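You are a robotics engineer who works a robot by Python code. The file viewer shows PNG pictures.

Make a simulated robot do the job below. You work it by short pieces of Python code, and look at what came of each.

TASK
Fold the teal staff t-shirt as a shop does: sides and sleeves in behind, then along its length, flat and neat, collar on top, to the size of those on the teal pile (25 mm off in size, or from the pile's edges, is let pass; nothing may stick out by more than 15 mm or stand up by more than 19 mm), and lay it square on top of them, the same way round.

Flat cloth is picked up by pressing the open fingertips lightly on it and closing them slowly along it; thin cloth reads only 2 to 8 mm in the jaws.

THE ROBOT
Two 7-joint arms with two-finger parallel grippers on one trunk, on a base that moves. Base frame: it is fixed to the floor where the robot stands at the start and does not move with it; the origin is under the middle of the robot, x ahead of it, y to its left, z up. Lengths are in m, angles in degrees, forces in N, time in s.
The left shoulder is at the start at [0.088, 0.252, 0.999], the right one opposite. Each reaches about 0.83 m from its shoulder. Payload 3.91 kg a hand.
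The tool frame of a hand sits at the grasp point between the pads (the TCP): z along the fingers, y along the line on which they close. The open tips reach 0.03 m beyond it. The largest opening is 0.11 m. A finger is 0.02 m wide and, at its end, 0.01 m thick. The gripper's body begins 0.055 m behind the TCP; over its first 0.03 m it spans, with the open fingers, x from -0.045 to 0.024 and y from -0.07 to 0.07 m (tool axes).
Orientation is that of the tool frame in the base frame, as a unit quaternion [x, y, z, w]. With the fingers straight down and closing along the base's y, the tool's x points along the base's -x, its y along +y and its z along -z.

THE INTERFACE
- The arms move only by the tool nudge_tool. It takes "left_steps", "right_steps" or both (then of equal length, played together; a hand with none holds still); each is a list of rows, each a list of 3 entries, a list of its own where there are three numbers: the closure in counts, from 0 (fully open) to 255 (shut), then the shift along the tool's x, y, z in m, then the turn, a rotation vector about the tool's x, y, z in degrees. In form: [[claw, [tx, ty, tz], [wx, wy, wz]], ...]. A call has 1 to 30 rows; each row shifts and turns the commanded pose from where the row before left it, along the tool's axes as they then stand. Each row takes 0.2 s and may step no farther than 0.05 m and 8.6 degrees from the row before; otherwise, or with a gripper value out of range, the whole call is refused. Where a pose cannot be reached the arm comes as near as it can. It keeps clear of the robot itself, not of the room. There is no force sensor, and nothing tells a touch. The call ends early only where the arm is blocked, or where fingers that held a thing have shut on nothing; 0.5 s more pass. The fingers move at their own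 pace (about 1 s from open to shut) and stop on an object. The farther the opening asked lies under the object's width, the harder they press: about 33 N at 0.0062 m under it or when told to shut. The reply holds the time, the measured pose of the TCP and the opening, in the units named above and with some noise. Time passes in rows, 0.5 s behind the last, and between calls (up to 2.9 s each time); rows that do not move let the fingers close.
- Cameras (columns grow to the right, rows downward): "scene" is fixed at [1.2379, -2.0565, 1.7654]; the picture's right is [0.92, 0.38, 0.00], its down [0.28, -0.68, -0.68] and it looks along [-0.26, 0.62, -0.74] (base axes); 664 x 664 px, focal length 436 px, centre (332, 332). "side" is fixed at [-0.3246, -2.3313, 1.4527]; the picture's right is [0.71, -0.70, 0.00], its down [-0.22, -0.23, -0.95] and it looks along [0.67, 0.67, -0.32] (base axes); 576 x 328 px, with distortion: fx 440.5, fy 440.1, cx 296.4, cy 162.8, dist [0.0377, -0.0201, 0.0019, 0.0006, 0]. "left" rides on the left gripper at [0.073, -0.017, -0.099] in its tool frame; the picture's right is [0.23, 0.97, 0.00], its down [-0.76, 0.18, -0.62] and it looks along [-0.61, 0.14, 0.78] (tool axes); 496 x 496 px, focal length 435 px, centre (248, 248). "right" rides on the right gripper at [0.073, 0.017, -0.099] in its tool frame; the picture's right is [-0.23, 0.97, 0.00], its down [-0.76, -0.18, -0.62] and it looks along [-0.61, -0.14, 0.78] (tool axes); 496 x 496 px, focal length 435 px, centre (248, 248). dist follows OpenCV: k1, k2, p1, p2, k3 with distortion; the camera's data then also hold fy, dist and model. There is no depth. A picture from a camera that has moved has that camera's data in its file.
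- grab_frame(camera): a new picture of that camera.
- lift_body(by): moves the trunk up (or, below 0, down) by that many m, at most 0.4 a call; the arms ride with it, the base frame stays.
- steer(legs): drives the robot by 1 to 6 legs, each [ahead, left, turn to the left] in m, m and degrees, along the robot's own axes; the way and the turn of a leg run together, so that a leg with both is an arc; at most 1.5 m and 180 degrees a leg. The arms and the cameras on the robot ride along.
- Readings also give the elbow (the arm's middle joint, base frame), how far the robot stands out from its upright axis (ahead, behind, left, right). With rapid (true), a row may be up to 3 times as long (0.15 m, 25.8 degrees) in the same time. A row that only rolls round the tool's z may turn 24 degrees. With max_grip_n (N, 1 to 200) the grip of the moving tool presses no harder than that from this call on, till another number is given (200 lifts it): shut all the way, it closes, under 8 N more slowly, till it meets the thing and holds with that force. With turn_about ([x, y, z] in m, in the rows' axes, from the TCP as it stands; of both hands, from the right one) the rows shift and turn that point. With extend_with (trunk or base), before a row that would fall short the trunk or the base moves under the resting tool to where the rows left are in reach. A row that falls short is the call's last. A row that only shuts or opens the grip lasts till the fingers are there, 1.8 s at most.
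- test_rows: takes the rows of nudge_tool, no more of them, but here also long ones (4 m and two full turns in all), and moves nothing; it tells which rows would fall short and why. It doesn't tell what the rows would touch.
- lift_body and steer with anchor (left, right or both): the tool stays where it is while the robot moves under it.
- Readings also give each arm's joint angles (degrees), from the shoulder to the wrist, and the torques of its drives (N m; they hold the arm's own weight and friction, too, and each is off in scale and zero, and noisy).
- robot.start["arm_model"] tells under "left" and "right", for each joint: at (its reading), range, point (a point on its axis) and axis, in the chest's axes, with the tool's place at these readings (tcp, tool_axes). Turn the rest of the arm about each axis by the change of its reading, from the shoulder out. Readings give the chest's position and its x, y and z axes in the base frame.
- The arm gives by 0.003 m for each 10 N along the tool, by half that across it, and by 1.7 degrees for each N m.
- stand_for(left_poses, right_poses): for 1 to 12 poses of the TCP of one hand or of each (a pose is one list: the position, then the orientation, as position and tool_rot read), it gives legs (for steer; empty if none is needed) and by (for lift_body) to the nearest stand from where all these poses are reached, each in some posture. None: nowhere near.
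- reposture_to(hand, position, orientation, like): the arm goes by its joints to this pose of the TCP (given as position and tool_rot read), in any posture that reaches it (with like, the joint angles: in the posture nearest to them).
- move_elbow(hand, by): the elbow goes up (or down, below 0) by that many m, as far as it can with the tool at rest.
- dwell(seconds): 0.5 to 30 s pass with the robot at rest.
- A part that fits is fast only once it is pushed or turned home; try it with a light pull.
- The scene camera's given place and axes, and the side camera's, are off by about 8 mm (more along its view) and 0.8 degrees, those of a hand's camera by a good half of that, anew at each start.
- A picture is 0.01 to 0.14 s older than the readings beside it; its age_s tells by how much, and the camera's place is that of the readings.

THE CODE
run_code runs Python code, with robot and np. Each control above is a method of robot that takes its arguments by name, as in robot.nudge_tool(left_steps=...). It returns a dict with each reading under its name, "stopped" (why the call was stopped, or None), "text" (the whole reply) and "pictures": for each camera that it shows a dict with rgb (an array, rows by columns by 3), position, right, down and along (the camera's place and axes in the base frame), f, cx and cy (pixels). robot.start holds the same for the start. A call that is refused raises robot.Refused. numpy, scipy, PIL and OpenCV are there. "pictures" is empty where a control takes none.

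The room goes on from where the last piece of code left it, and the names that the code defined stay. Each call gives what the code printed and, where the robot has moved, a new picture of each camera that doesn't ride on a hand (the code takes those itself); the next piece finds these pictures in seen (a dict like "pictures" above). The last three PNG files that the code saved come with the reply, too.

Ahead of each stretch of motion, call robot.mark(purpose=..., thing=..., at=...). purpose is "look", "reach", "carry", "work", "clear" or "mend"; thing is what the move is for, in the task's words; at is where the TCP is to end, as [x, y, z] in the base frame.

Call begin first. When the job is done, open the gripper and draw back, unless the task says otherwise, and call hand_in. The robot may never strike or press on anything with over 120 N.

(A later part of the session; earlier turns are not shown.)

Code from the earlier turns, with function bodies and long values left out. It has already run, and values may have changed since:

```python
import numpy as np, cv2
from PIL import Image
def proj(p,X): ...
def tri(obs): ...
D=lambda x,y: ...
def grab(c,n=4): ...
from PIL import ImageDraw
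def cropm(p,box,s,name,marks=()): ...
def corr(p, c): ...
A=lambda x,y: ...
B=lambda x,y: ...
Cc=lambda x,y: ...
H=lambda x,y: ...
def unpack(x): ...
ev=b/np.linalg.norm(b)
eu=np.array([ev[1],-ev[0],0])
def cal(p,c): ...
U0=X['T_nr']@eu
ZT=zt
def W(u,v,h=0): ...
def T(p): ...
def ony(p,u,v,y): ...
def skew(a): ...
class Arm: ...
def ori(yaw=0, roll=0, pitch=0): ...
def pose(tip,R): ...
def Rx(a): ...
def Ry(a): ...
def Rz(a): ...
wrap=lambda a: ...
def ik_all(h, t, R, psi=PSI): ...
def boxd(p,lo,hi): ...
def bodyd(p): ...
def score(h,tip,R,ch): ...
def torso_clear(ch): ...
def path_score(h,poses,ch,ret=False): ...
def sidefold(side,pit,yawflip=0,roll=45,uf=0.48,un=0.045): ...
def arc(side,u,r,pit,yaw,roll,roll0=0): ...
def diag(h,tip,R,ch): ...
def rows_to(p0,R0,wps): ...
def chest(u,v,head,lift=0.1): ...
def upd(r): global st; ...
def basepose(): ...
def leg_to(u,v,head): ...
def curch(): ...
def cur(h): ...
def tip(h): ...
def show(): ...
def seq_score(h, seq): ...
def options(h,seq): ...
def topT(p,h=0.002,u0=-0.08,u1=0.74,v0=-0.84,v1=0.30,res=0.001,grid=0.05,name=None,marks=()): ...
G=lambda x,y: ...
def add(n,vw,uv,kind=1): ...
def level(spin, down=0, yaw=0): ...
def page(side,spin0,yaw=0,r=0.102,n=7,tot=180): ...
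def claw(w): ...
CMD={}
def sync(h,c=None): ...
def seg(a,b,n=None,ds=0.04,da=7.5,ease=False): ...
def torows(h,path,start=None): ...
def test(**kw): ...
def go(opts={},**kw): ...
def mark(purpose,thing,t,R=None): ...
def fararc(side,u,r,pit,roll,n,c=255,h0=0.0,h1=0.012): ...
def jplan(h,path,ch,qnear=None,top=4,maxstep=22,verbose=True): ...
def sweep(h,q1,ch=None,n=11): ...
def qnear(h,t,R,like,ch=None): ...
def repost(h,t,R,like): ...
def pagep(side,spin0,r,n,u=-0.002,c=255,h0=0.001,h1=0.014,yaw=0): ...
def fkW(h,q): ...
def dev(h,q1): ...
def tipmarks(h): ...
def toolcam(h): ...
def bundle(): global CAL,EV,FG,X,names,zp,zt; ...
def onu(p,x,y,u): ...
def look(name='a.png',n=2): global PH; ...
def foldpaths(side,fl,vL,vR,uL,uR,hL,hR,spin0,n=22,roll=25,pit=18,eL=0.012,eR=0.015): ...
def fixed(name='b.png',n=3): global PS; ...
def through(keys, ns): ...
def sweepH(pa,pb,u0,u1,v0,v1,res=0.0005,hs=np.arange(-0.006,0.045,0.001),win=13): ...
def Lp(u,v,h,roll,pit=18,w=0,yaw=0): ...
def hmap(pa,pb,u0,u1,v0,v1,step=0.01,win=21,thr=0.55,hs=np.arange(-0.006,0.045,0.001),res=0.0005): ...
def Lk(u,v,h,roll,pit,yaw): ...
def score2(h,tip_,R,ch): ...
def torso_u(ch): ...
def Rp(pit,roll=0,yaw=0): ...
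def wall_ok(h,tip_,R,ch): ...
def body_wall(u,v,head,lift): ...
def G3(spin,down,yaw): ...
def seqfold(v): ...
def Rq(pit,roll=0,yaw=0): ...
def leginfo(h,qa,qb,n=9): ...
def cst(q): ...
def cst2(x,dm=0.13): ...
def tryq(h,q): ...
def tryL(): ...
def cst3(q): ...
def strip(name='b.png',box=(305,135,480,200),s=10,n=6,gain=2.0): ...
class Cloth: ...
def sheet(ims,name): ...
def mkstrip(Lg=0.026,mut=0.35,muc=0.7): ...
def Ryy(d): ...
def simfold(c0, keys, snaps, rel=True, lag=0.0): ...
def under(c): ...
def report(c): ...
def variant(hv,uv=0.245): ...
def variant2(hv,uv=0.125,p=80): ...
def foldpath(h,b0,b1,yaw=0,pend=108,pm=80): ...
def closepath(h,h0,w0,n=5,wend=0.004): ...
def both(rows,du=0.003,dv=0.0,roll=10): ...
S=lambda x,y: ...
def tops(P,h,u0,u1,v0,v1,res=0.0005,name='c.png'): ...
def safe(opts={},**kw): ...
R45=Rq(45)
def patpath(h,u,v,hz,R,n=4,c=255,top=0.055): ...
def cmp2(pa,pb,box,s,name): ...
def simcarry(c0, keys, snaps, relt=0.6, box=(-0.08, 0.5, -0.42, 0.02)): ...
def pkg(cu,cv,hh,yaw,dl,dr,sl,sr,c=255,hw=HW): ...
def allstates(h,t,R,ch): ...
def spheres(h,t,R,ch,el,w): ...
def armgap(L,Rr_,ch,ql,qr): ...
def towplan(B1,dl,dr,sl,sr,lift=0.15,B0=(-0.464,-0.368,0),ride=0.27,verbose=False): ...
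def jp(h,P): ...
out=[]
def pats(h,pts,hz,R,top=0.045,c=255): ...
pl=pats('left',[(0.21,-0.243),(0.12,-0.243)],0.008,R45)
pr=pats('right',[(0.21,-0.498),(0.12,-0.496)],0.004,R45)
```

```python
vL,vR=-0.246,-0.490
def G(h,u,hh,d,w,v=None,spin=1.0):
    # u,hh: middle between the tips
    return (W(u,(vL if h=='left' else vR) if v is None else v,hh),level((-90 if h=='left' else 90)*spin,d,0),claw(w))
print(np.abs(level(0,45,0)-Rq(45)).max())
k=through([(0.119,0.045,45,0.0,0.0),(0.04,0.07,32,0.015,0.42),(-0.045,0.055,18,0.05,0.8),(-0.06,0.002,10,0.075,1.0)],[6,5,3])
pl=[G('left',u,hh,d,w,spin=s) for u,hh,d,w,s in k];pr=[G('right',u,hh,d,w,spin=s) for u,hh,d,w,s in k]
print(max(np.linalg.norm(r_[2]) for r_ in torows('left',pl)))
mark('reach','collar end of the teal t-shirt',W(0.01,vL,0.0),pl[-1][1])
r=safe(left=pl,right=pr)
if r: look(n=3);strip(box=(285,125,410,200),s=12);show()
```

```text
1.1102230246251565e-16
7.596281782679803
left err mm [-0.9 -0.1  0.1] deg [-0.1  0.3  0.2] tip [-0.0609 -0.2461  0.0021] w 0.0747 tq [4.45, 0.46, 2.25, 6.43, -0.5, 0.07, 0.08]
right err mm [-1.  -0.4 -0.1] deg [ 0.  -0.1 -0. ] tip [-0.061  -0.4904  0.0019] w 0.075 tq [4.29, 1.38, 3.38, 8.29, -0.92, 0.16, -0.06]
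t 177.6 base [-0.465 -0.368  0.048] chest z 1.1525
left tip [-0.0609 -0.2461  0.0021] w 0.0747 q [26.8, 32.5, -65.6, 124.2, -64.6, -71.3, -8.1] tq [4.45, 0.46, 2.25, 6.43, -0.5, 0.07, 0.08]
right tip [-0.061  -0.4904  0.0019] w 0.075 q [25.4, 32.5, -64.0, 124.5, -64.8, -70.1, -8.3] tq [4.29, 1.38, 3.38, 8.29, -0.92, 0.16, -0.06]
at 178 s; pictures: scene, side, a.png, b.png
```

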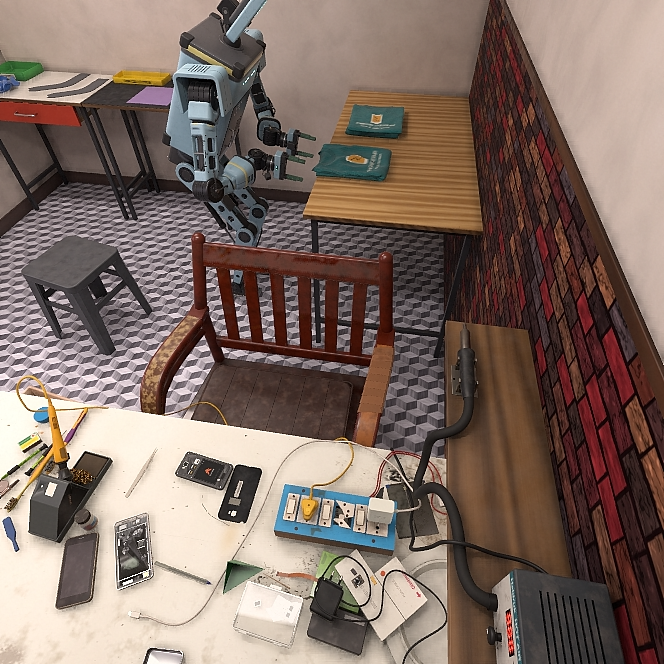

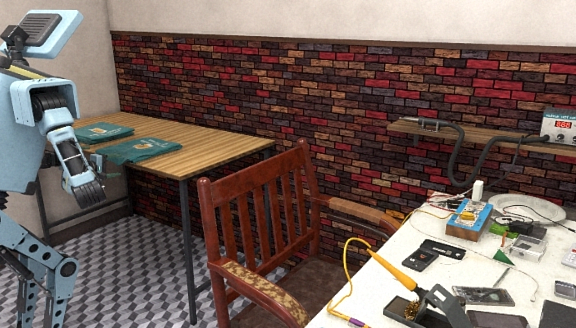

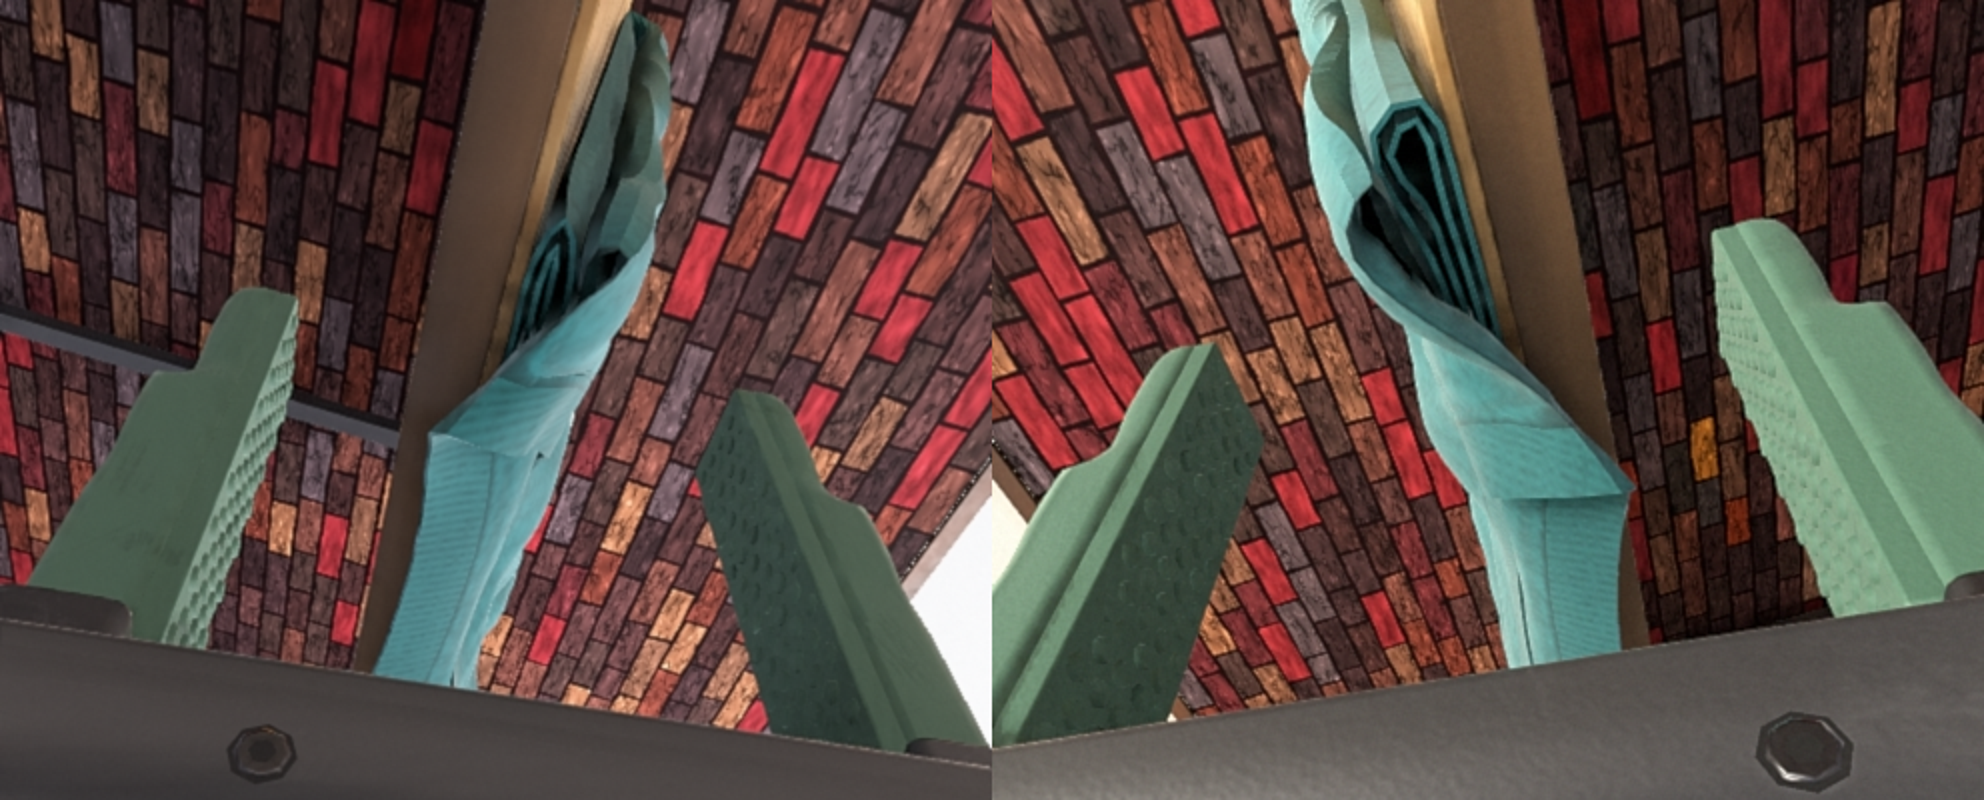

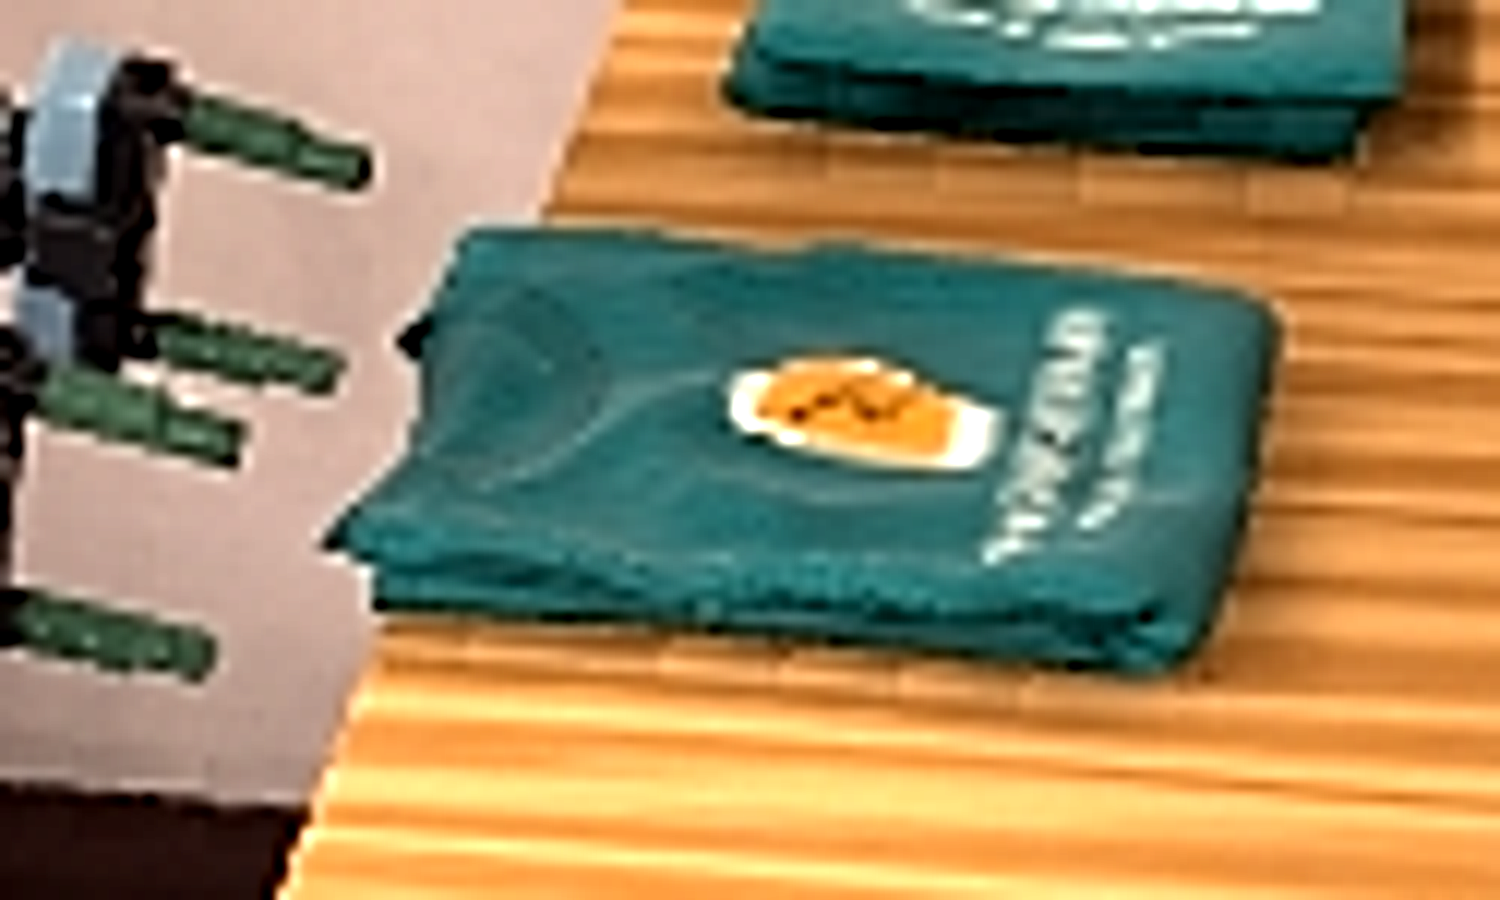

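```python
def frontT(p,u,v0,v1,h0,h1,res=0.0002,grid=0.01,marks=()):
    vs=np.arange(v1,v0,-res);hs=np.arange(h1,h0,-res);Hh,Vv=np.meshgrid(hs,vs,indexing='ij')
    Xw=(U0+u)*eu+Vv.ravel()[:,None]*ev+(ZT+Hh.ravel())[:,None]*np.array([0,0,1.])
    uv=proj(p,Xw).reshape(*Hh.shape,2).astype(np.float32)
    im=Image.fromarray(cv2.remap(p['rgb'],uv[...,0],uv[...,1],cv2.INTER_CUBIC));d=ImageDraw.Draw(im,'RGBA')
    for h in np.arange(np.ceil(h0/grid)*grid,h1,grid): y=(h1-h)/res;d.line([0,y,im.width,y],fill=(255,255,255,60));d.text((2,y-11),'%.2f'%h,fill=(255,255,0,255))
    for v in np.arange(np.ceil(v0/grid)*grid,v1,grid): x=(v1-v)/res;d.line([x,0,x,im.height],fill=(255,255,255,60));d.text((x+2,2),'%.2f'%v,fill=(255,255,0,255))
    return im
sheet([[frontT(PH['left'],-0.004,-0.36,-0.20,-0.05,0.06),frontT(PH['right'],-0.004,-0.54,-0.38,-0.05,0.06)]],'a.png')
print(T(PH['left']['position']),T(PH['right']['position']))
```

```text
[-0.19398163 -0.16928494  0.00343125] [-0.18350405 -0.55357313  0.00436514]
at 178 s; pictures: a.png
```

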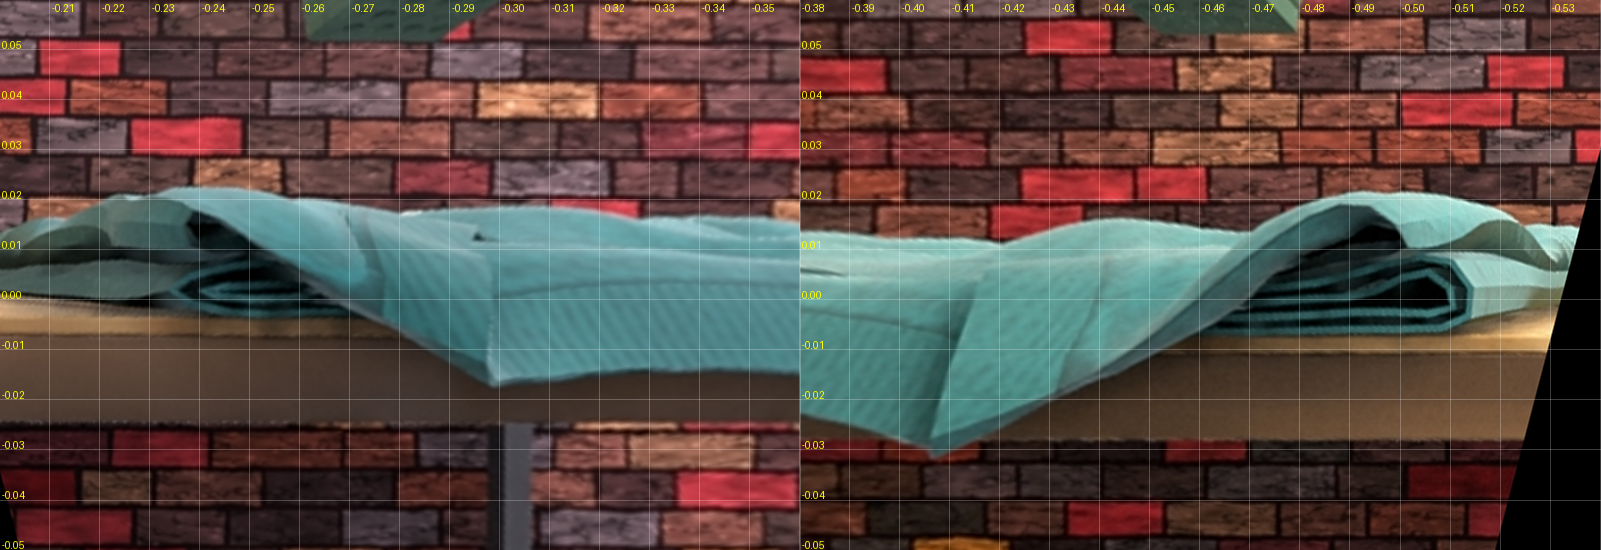

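```python
vL,vR=-0.246,-0.497
def GA(h,uA,hA,d,w,c=None):
    n=np.array([np.sin(np.radians(d)),np.cos(np.radians(d))]);t,R,cl=G(h,uA-w/2*n[0],hA-w/2*n[1],d,w);return (t,R,cl if c is None else c)
mark('work','collar end of the teal t-shirt',W(0.0,vL,-0.01),level(-90,12,0))
P={}
for h,du,hc in (('left',0.0,0.004),('right',-0.002,0.001)):
    a=GA(h,0.019+du,0.036,10,0.075);b=GA(h,0.019+du,hc,10,0.055)
    P[h]=seg(CMD[h],a,4,ease=True)+seg(a,b,3)+[b]
r=safe(**P);look(n=3);ps0=strip(box=(285,125,410,200),s=12)
```

```text
left err mm [-0.9  0.5  1.9] deg [-0.4  0.   0.1] tip [ 0.0134 -0.2455 -0.0212] w 0.0552 tq [4.82, 1.03, 2.45, 4.1, 0.2, 0.02, 0.15]
right err mm [-0.9 -0.1  1.9] deg [ 0.3  0.2 -0.1] tip [ 0.0113 -0.4971 -0.0242] w 0.0552 tq [4.88, 0.95, 3.32, 5.78, -0.13, -0.01, 0.03]
at 180 s; pictures: scene, side, a.png, b.png
```

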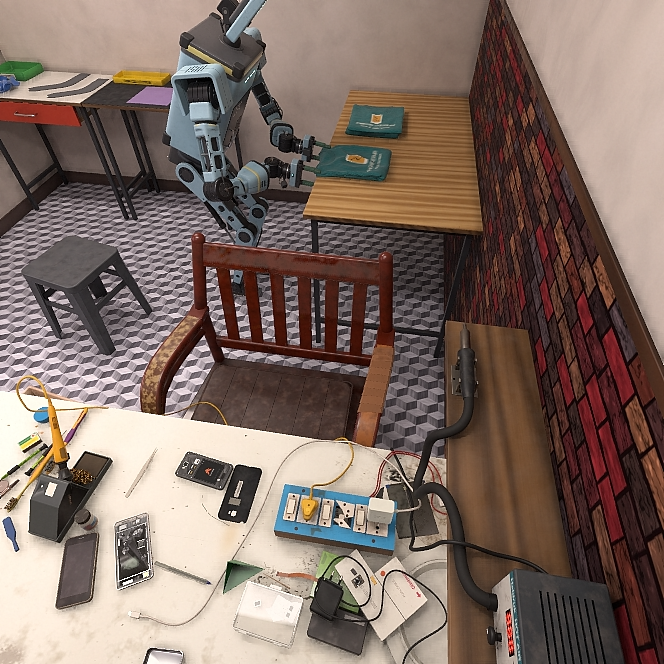

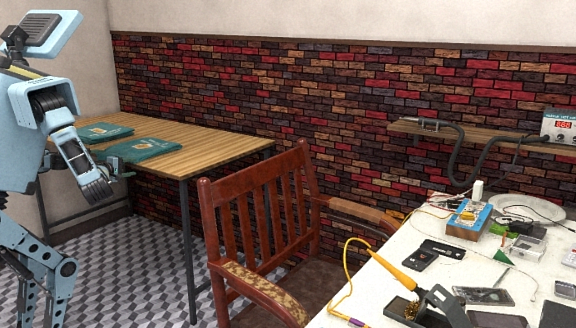

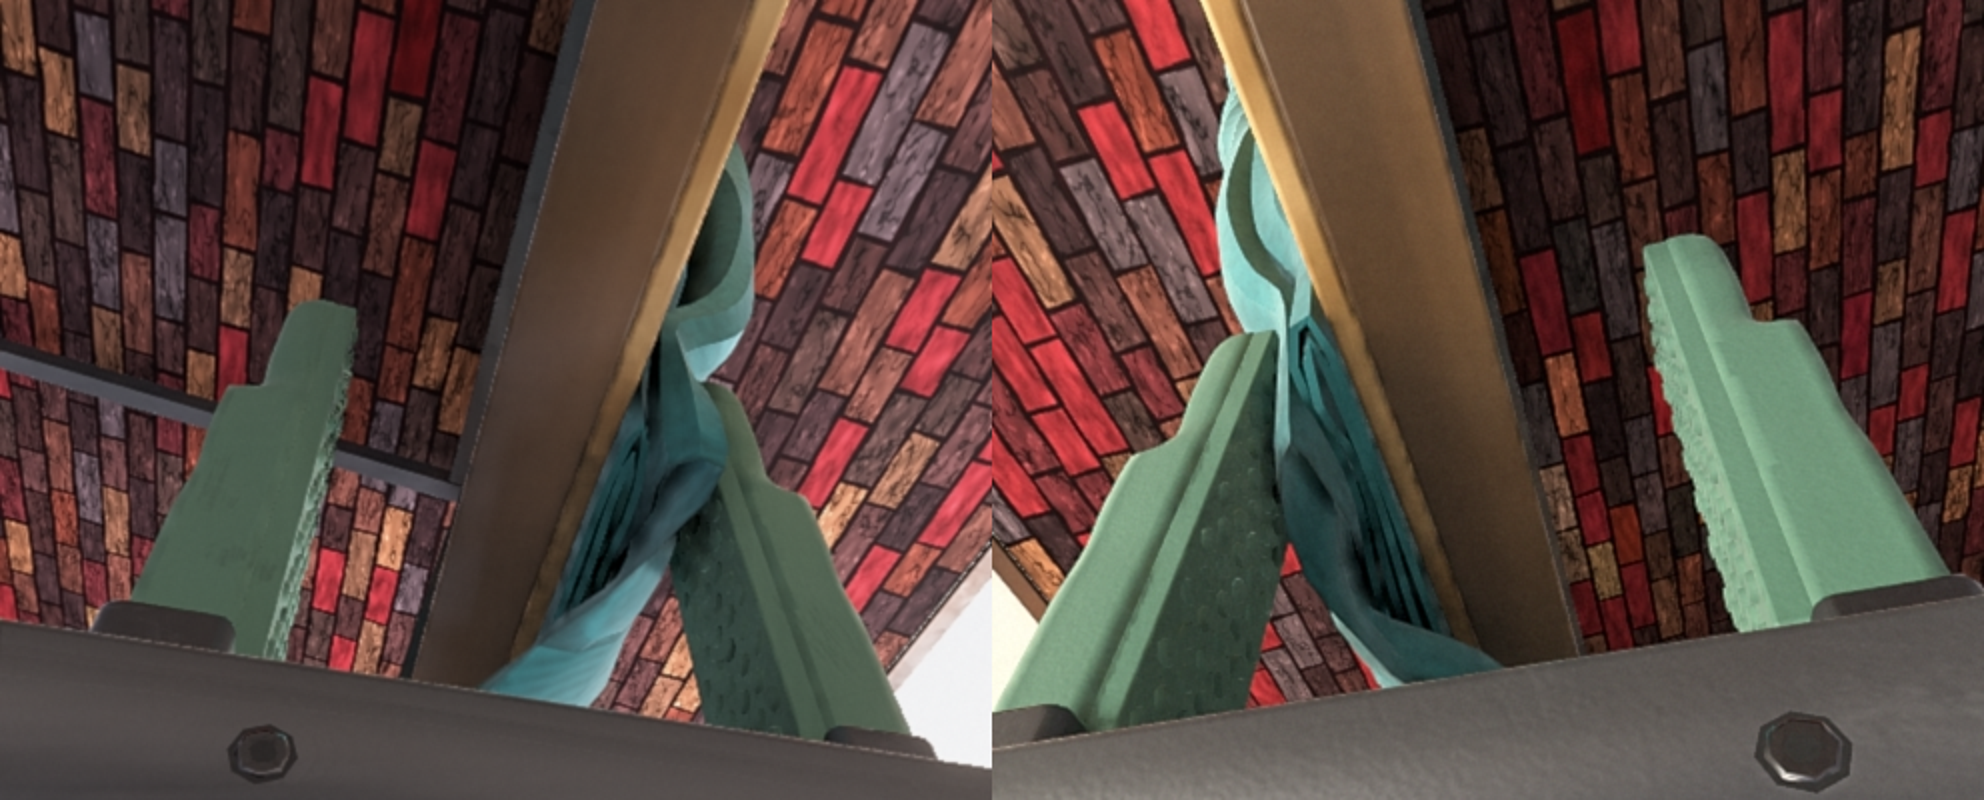

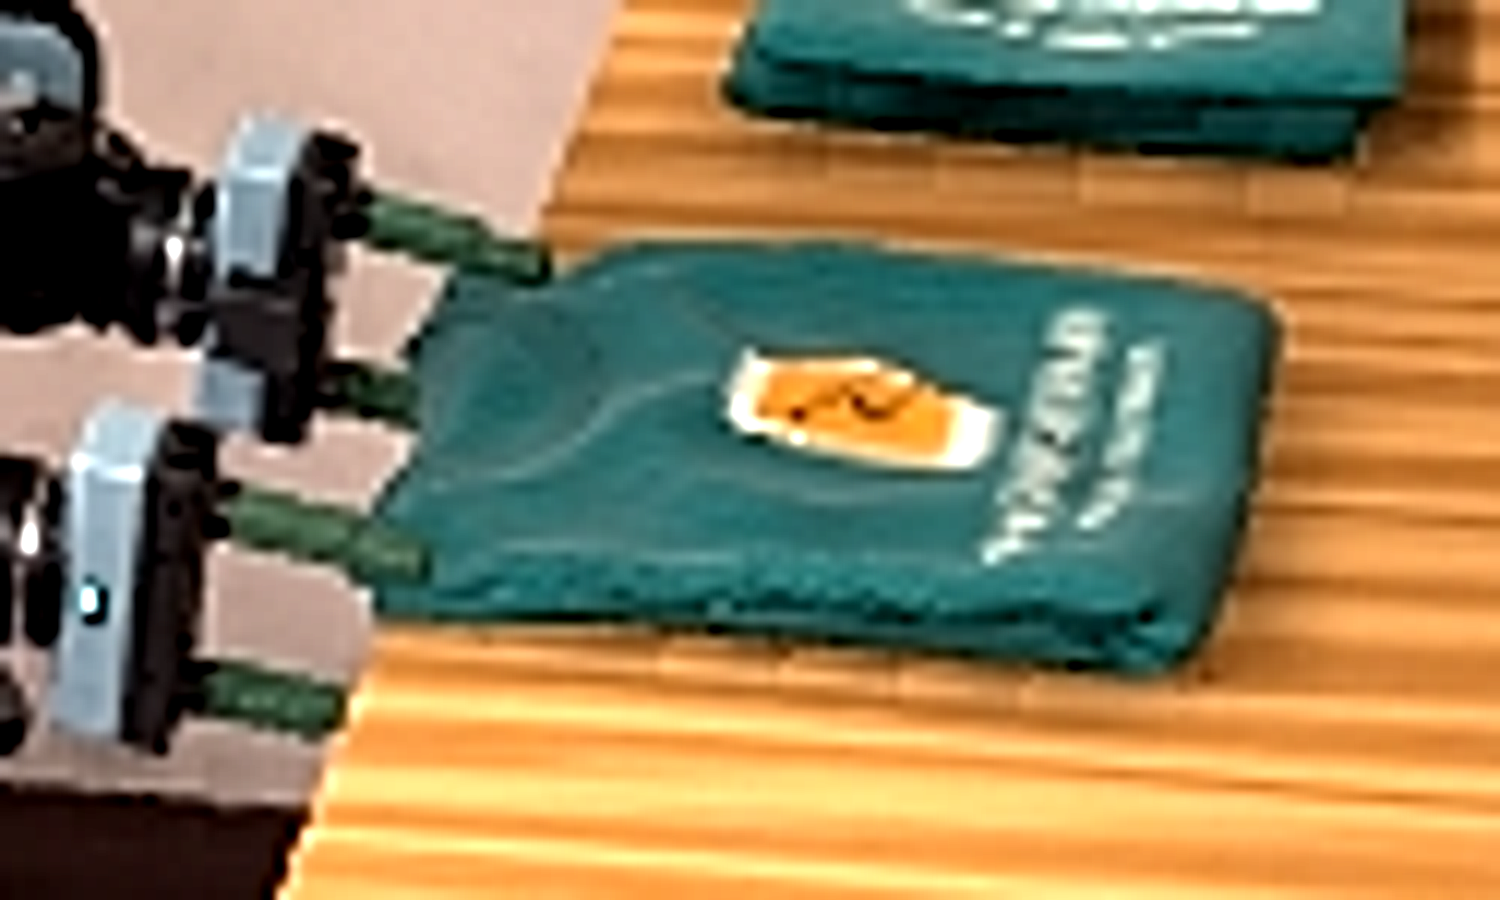

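```python
P={}
for h,du,hc in (('left',0.0,0.004),('right',-0.002,0.001)):
    P[h]=[GA(h,u+du,hc,10,w) for u,w in zip(np.linspace(0.019,0.005,5)[1:],np.linspace(0.055,0.04,5)[1:])]
r=safe(**P);look(n=3);ps1=cal(grab('scene',8),'scene');cmp2(ps0,ps1,(300,140,400,188),14,'b.png')
```

```text
left err mm [0.3 0.7 1.8] deg [-0.4  0.1  0.1] tip [ 0.0018 -0.2453 -0.0139] w 0.0409 tq [4.65, 1.48, 2.29, 4.9, 0.15, -0.1, 0.07]
right err mm [-0.2 -0.2  0.9] deg [ 0.4  0.1 -0.1] tip [-0.0007 -0.4972 -0.0178] w 0.0406 tq [4.63, 0.88, 3.24, 6.94, -0.23, -0.1, -0.06]
at 182 s; pictures: scene, side, a.png, b.png
```

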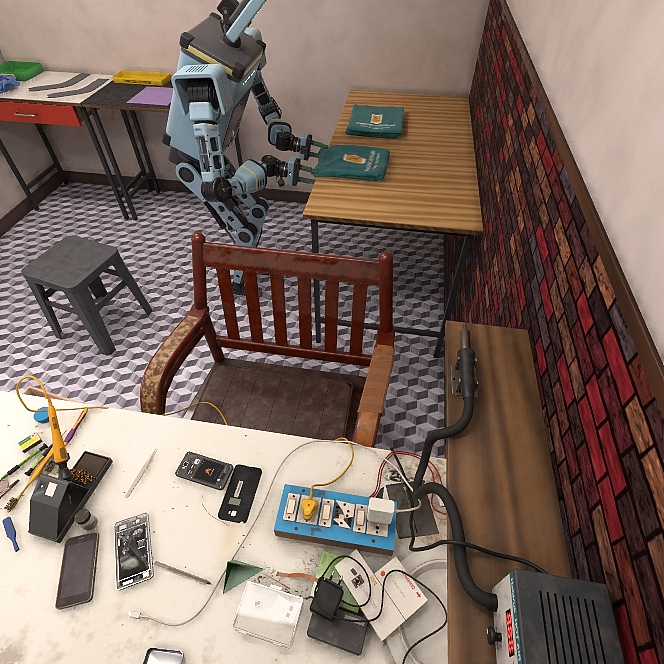

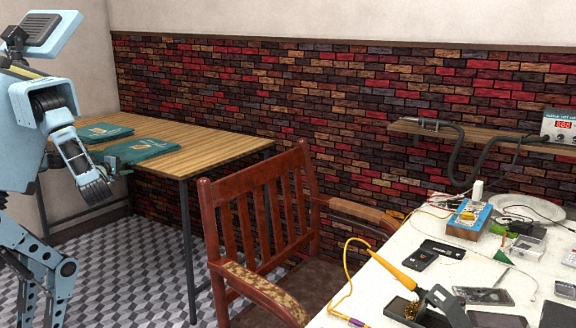

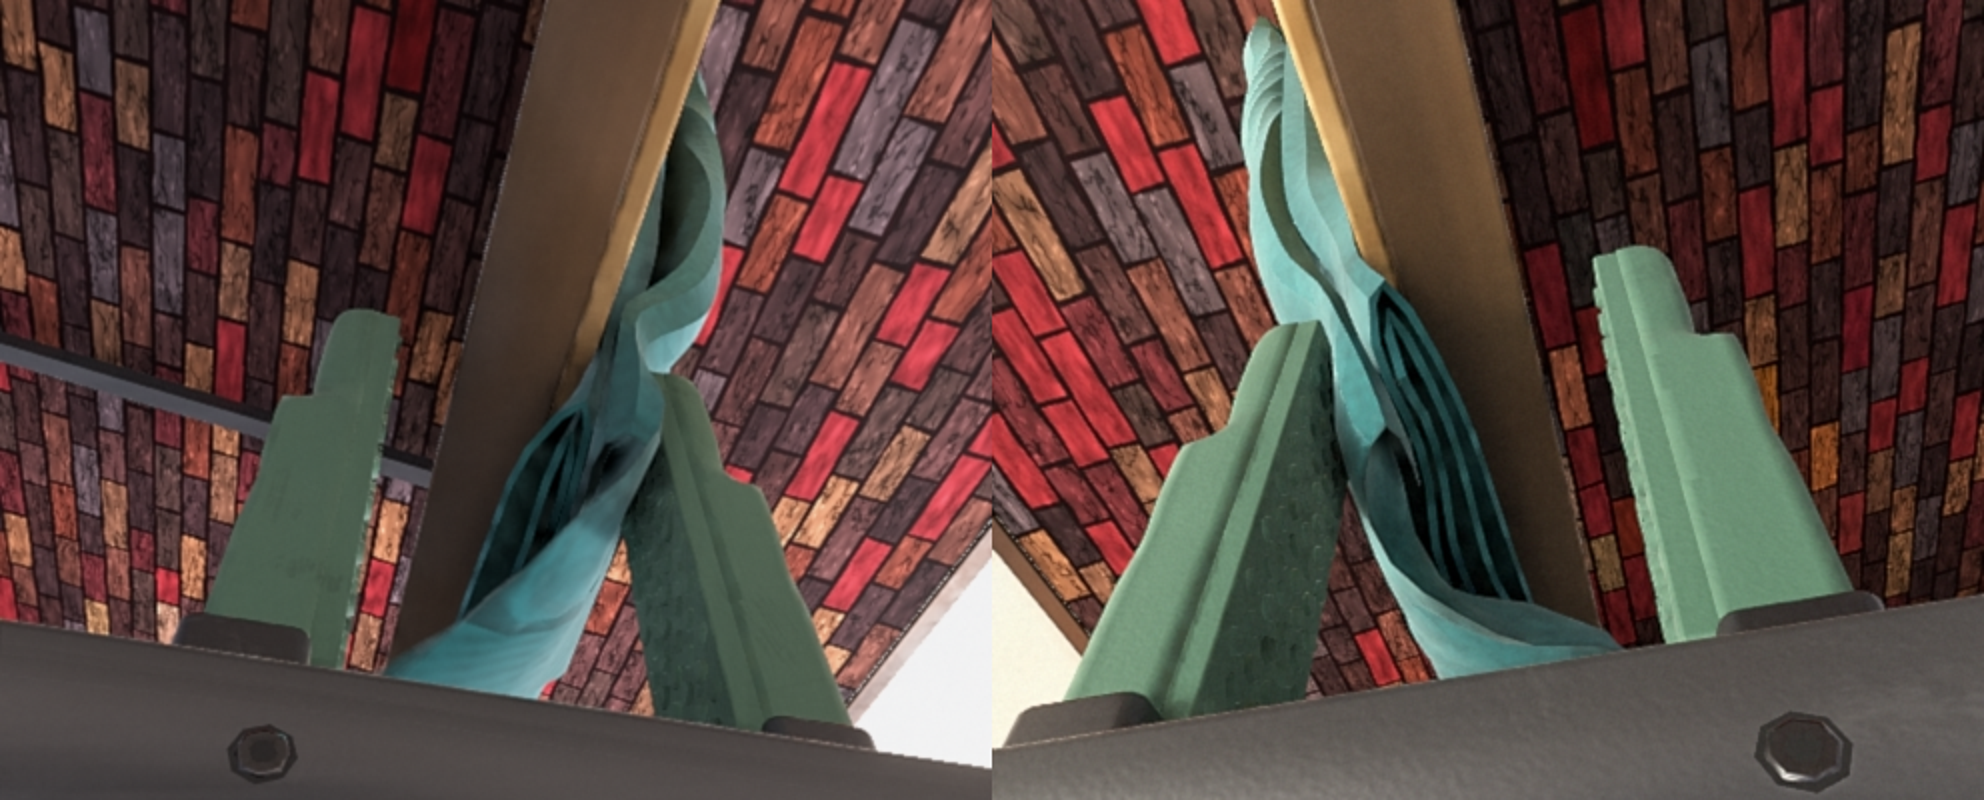

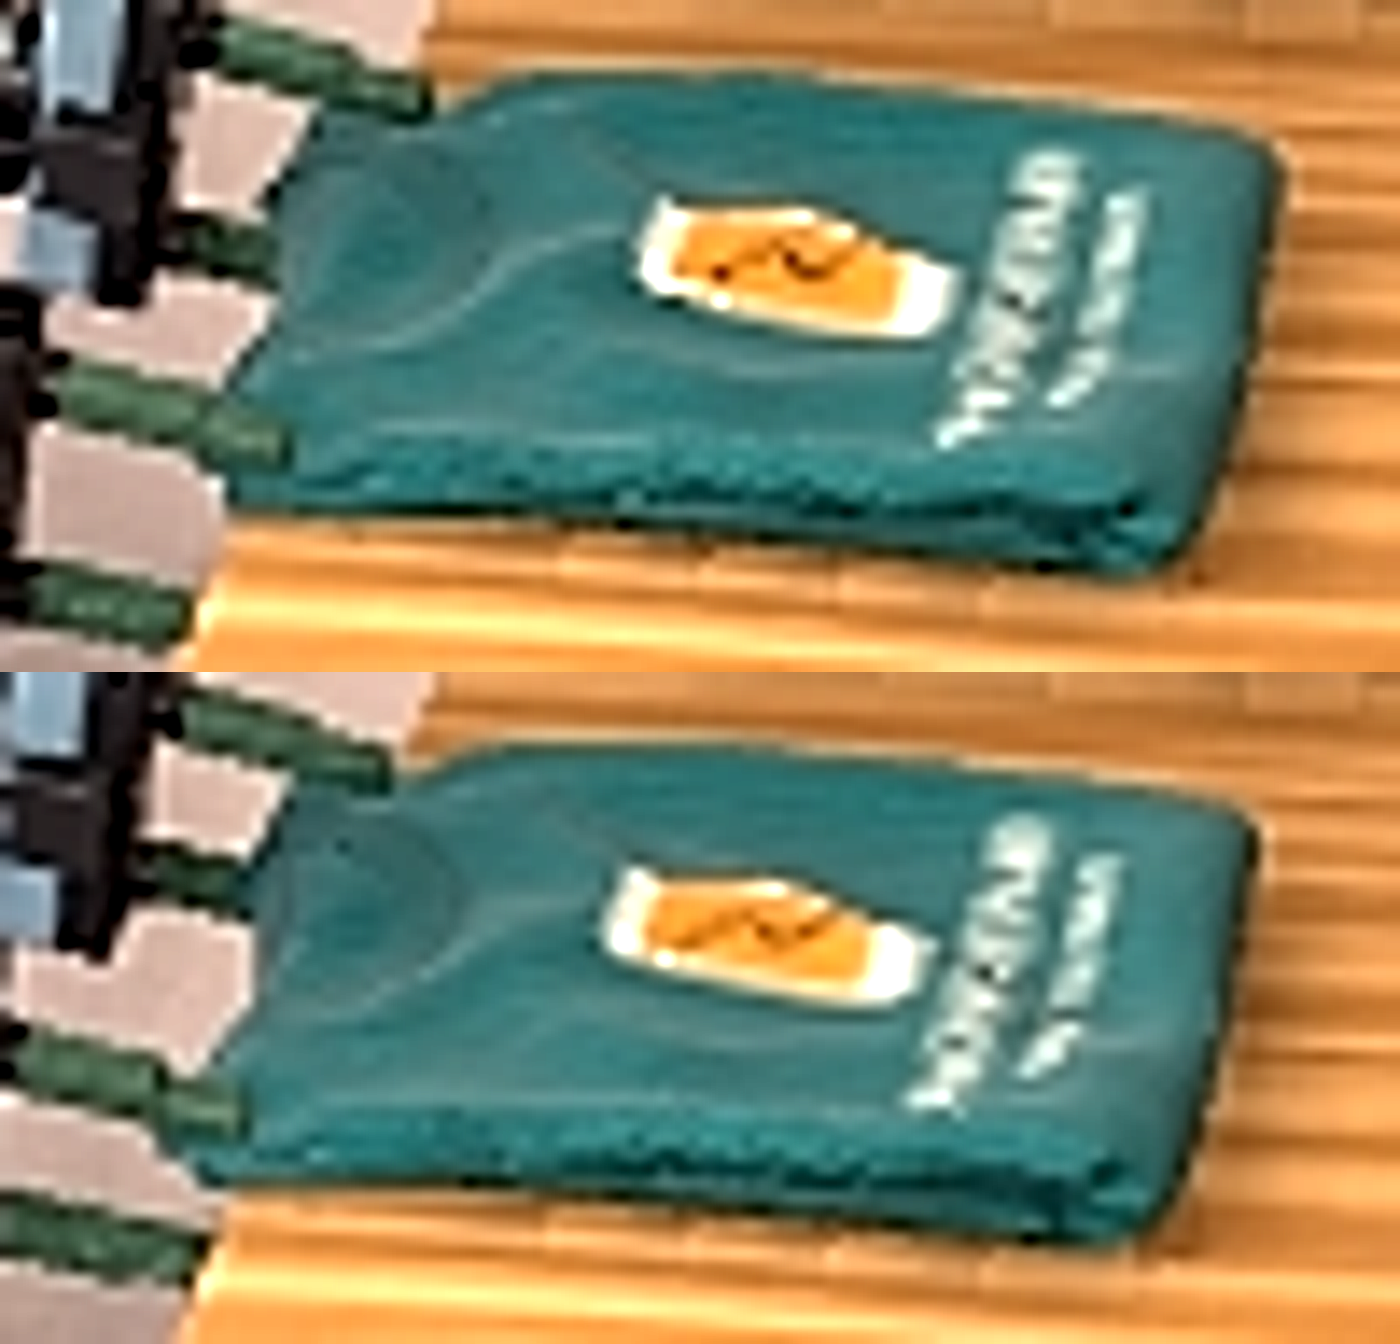

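```python
mark('reach','collar end of the teal t-shirt',W(0.0,vL,0.0),level(-90,24,0))
P={}
for h,du,hc in (('left',0.0,0.005),('right',-0.002,0.0015)):
    P[h]=[GA(h,u+du,hc,d,w) for u,d,w in ((0.004,16,0.038),(0.003,22,0.032),(0.002,24,0.024),(0.002,24,0.016))]+[GA(h,0.0015+du,hc+0.001,24,0.011,255)]*3
r=safe(**P);look(n=3);strip(box=(285,125,410,200),s=12);
```

```text
left err mm [0.3 0.7 2.8] deg [-0.6  0.1  0.1] tip [-0.0004 -0.2453  0.0038] w 0.0074 tq [5.27, 0.62, 2.14, 3.5, 0.48, -0.07, 0.17]
right err mm [-0.2 -0.1  3.1] deg [0.3 0.3 0. ] tip [-0.0029 -0.4971  0.0005] w 0.0068 tq [4.8, 1.04, 3.09, 5.19, 0.16, -0.11, -0.03]
at 185 s; pictures: scene, side, a.png, b.png
```

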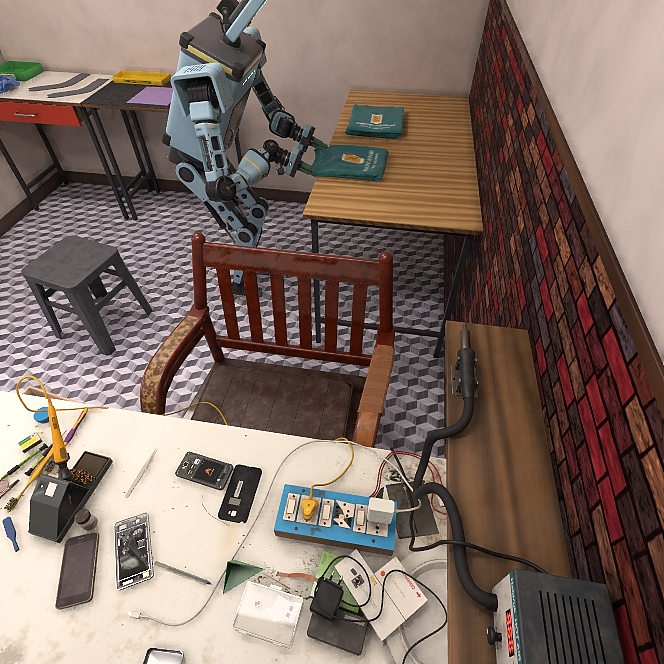

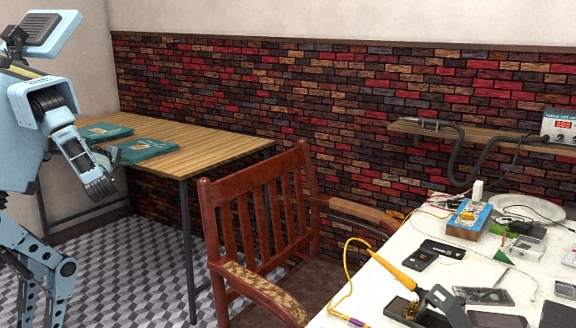

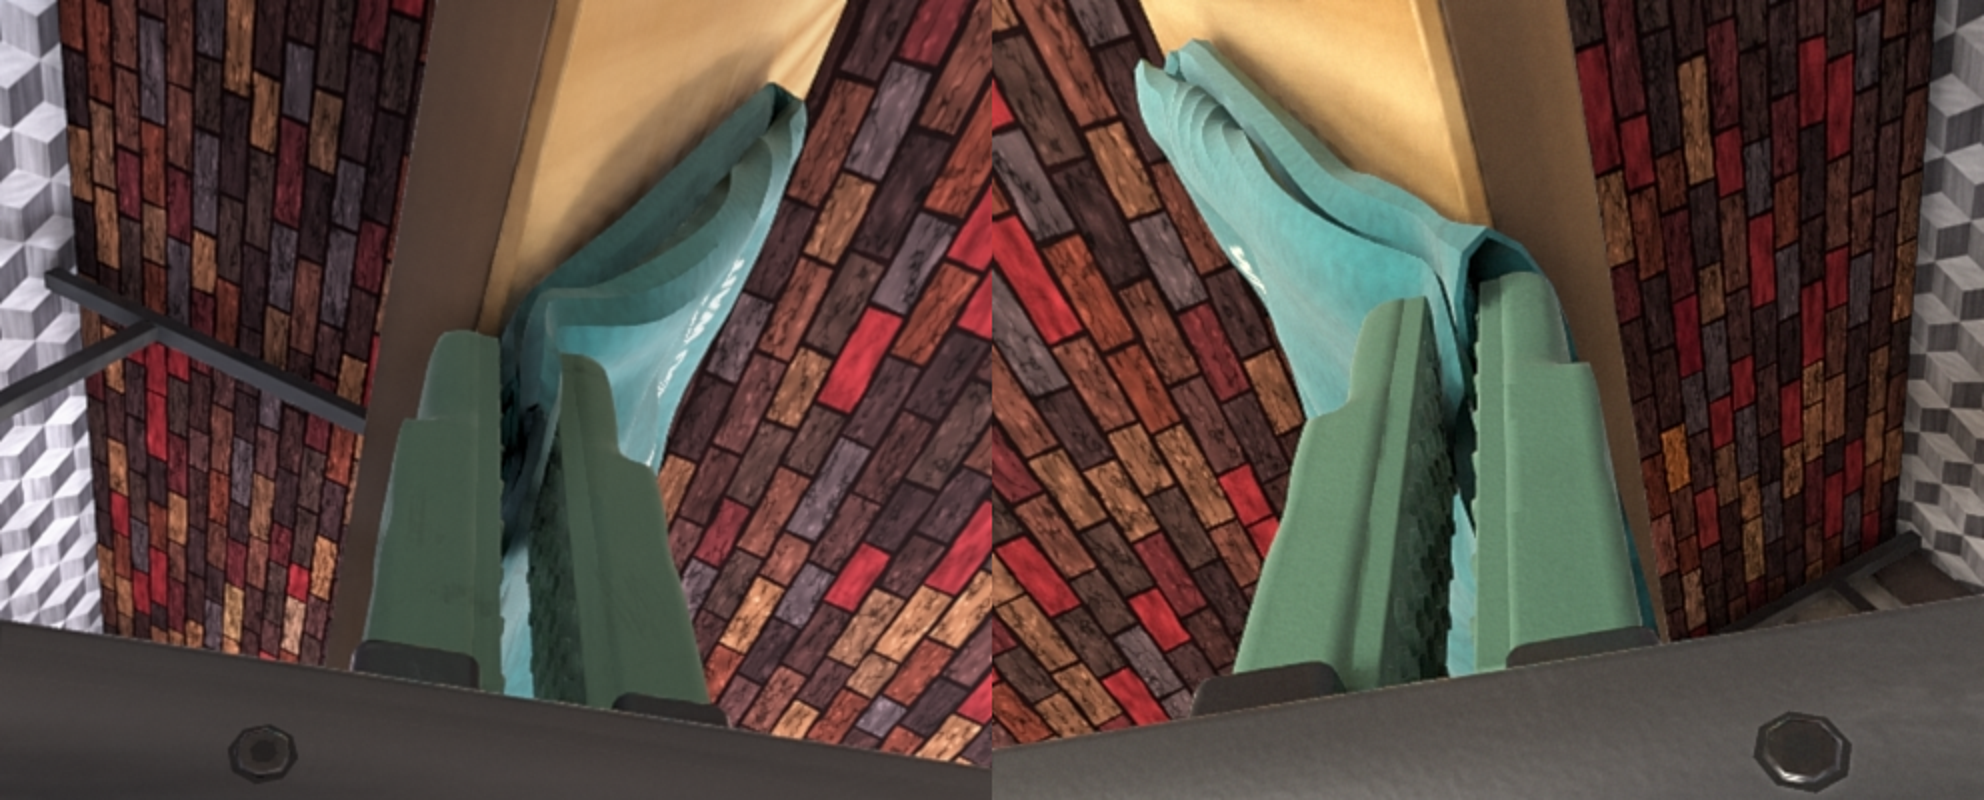

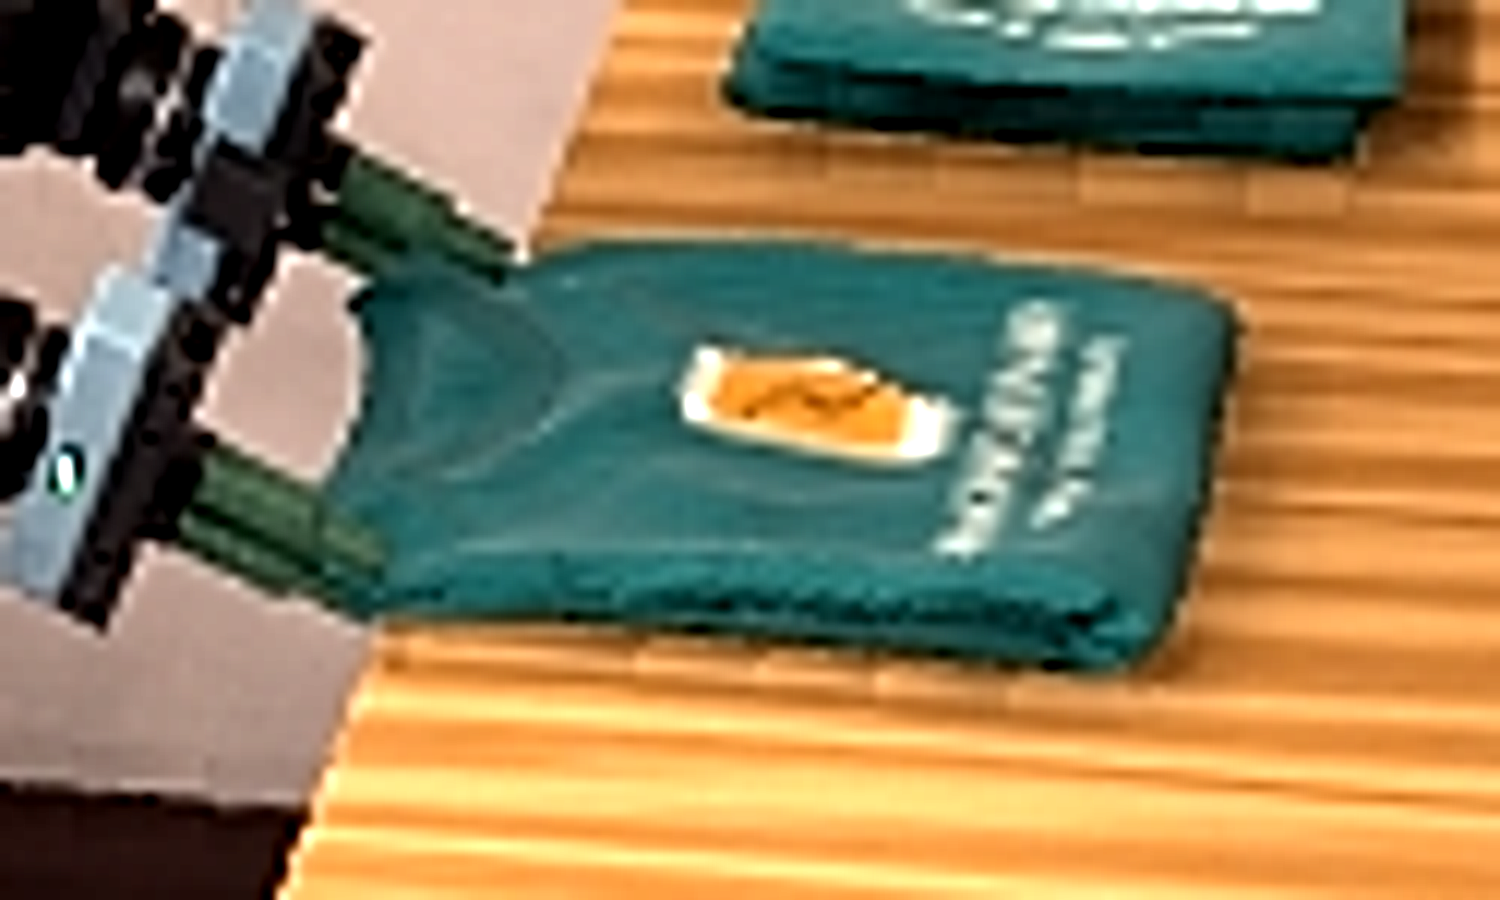

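```python
look(n=8)
def zoom(p,box,s,g=0.6):
    a=np.asarray(cropm(p,box,s,None)).astype(float)/255;return Image.fromarray((a**g*255).astype(np.uint8))
sheet([[zoom(PH['left'],(200,120,340,310),6),zoom(PH['right'],(190,95,345,310),6).crop((0,0,930,1140))]],'a.png')
```

```text
at 185 s; pictures: a.png
```

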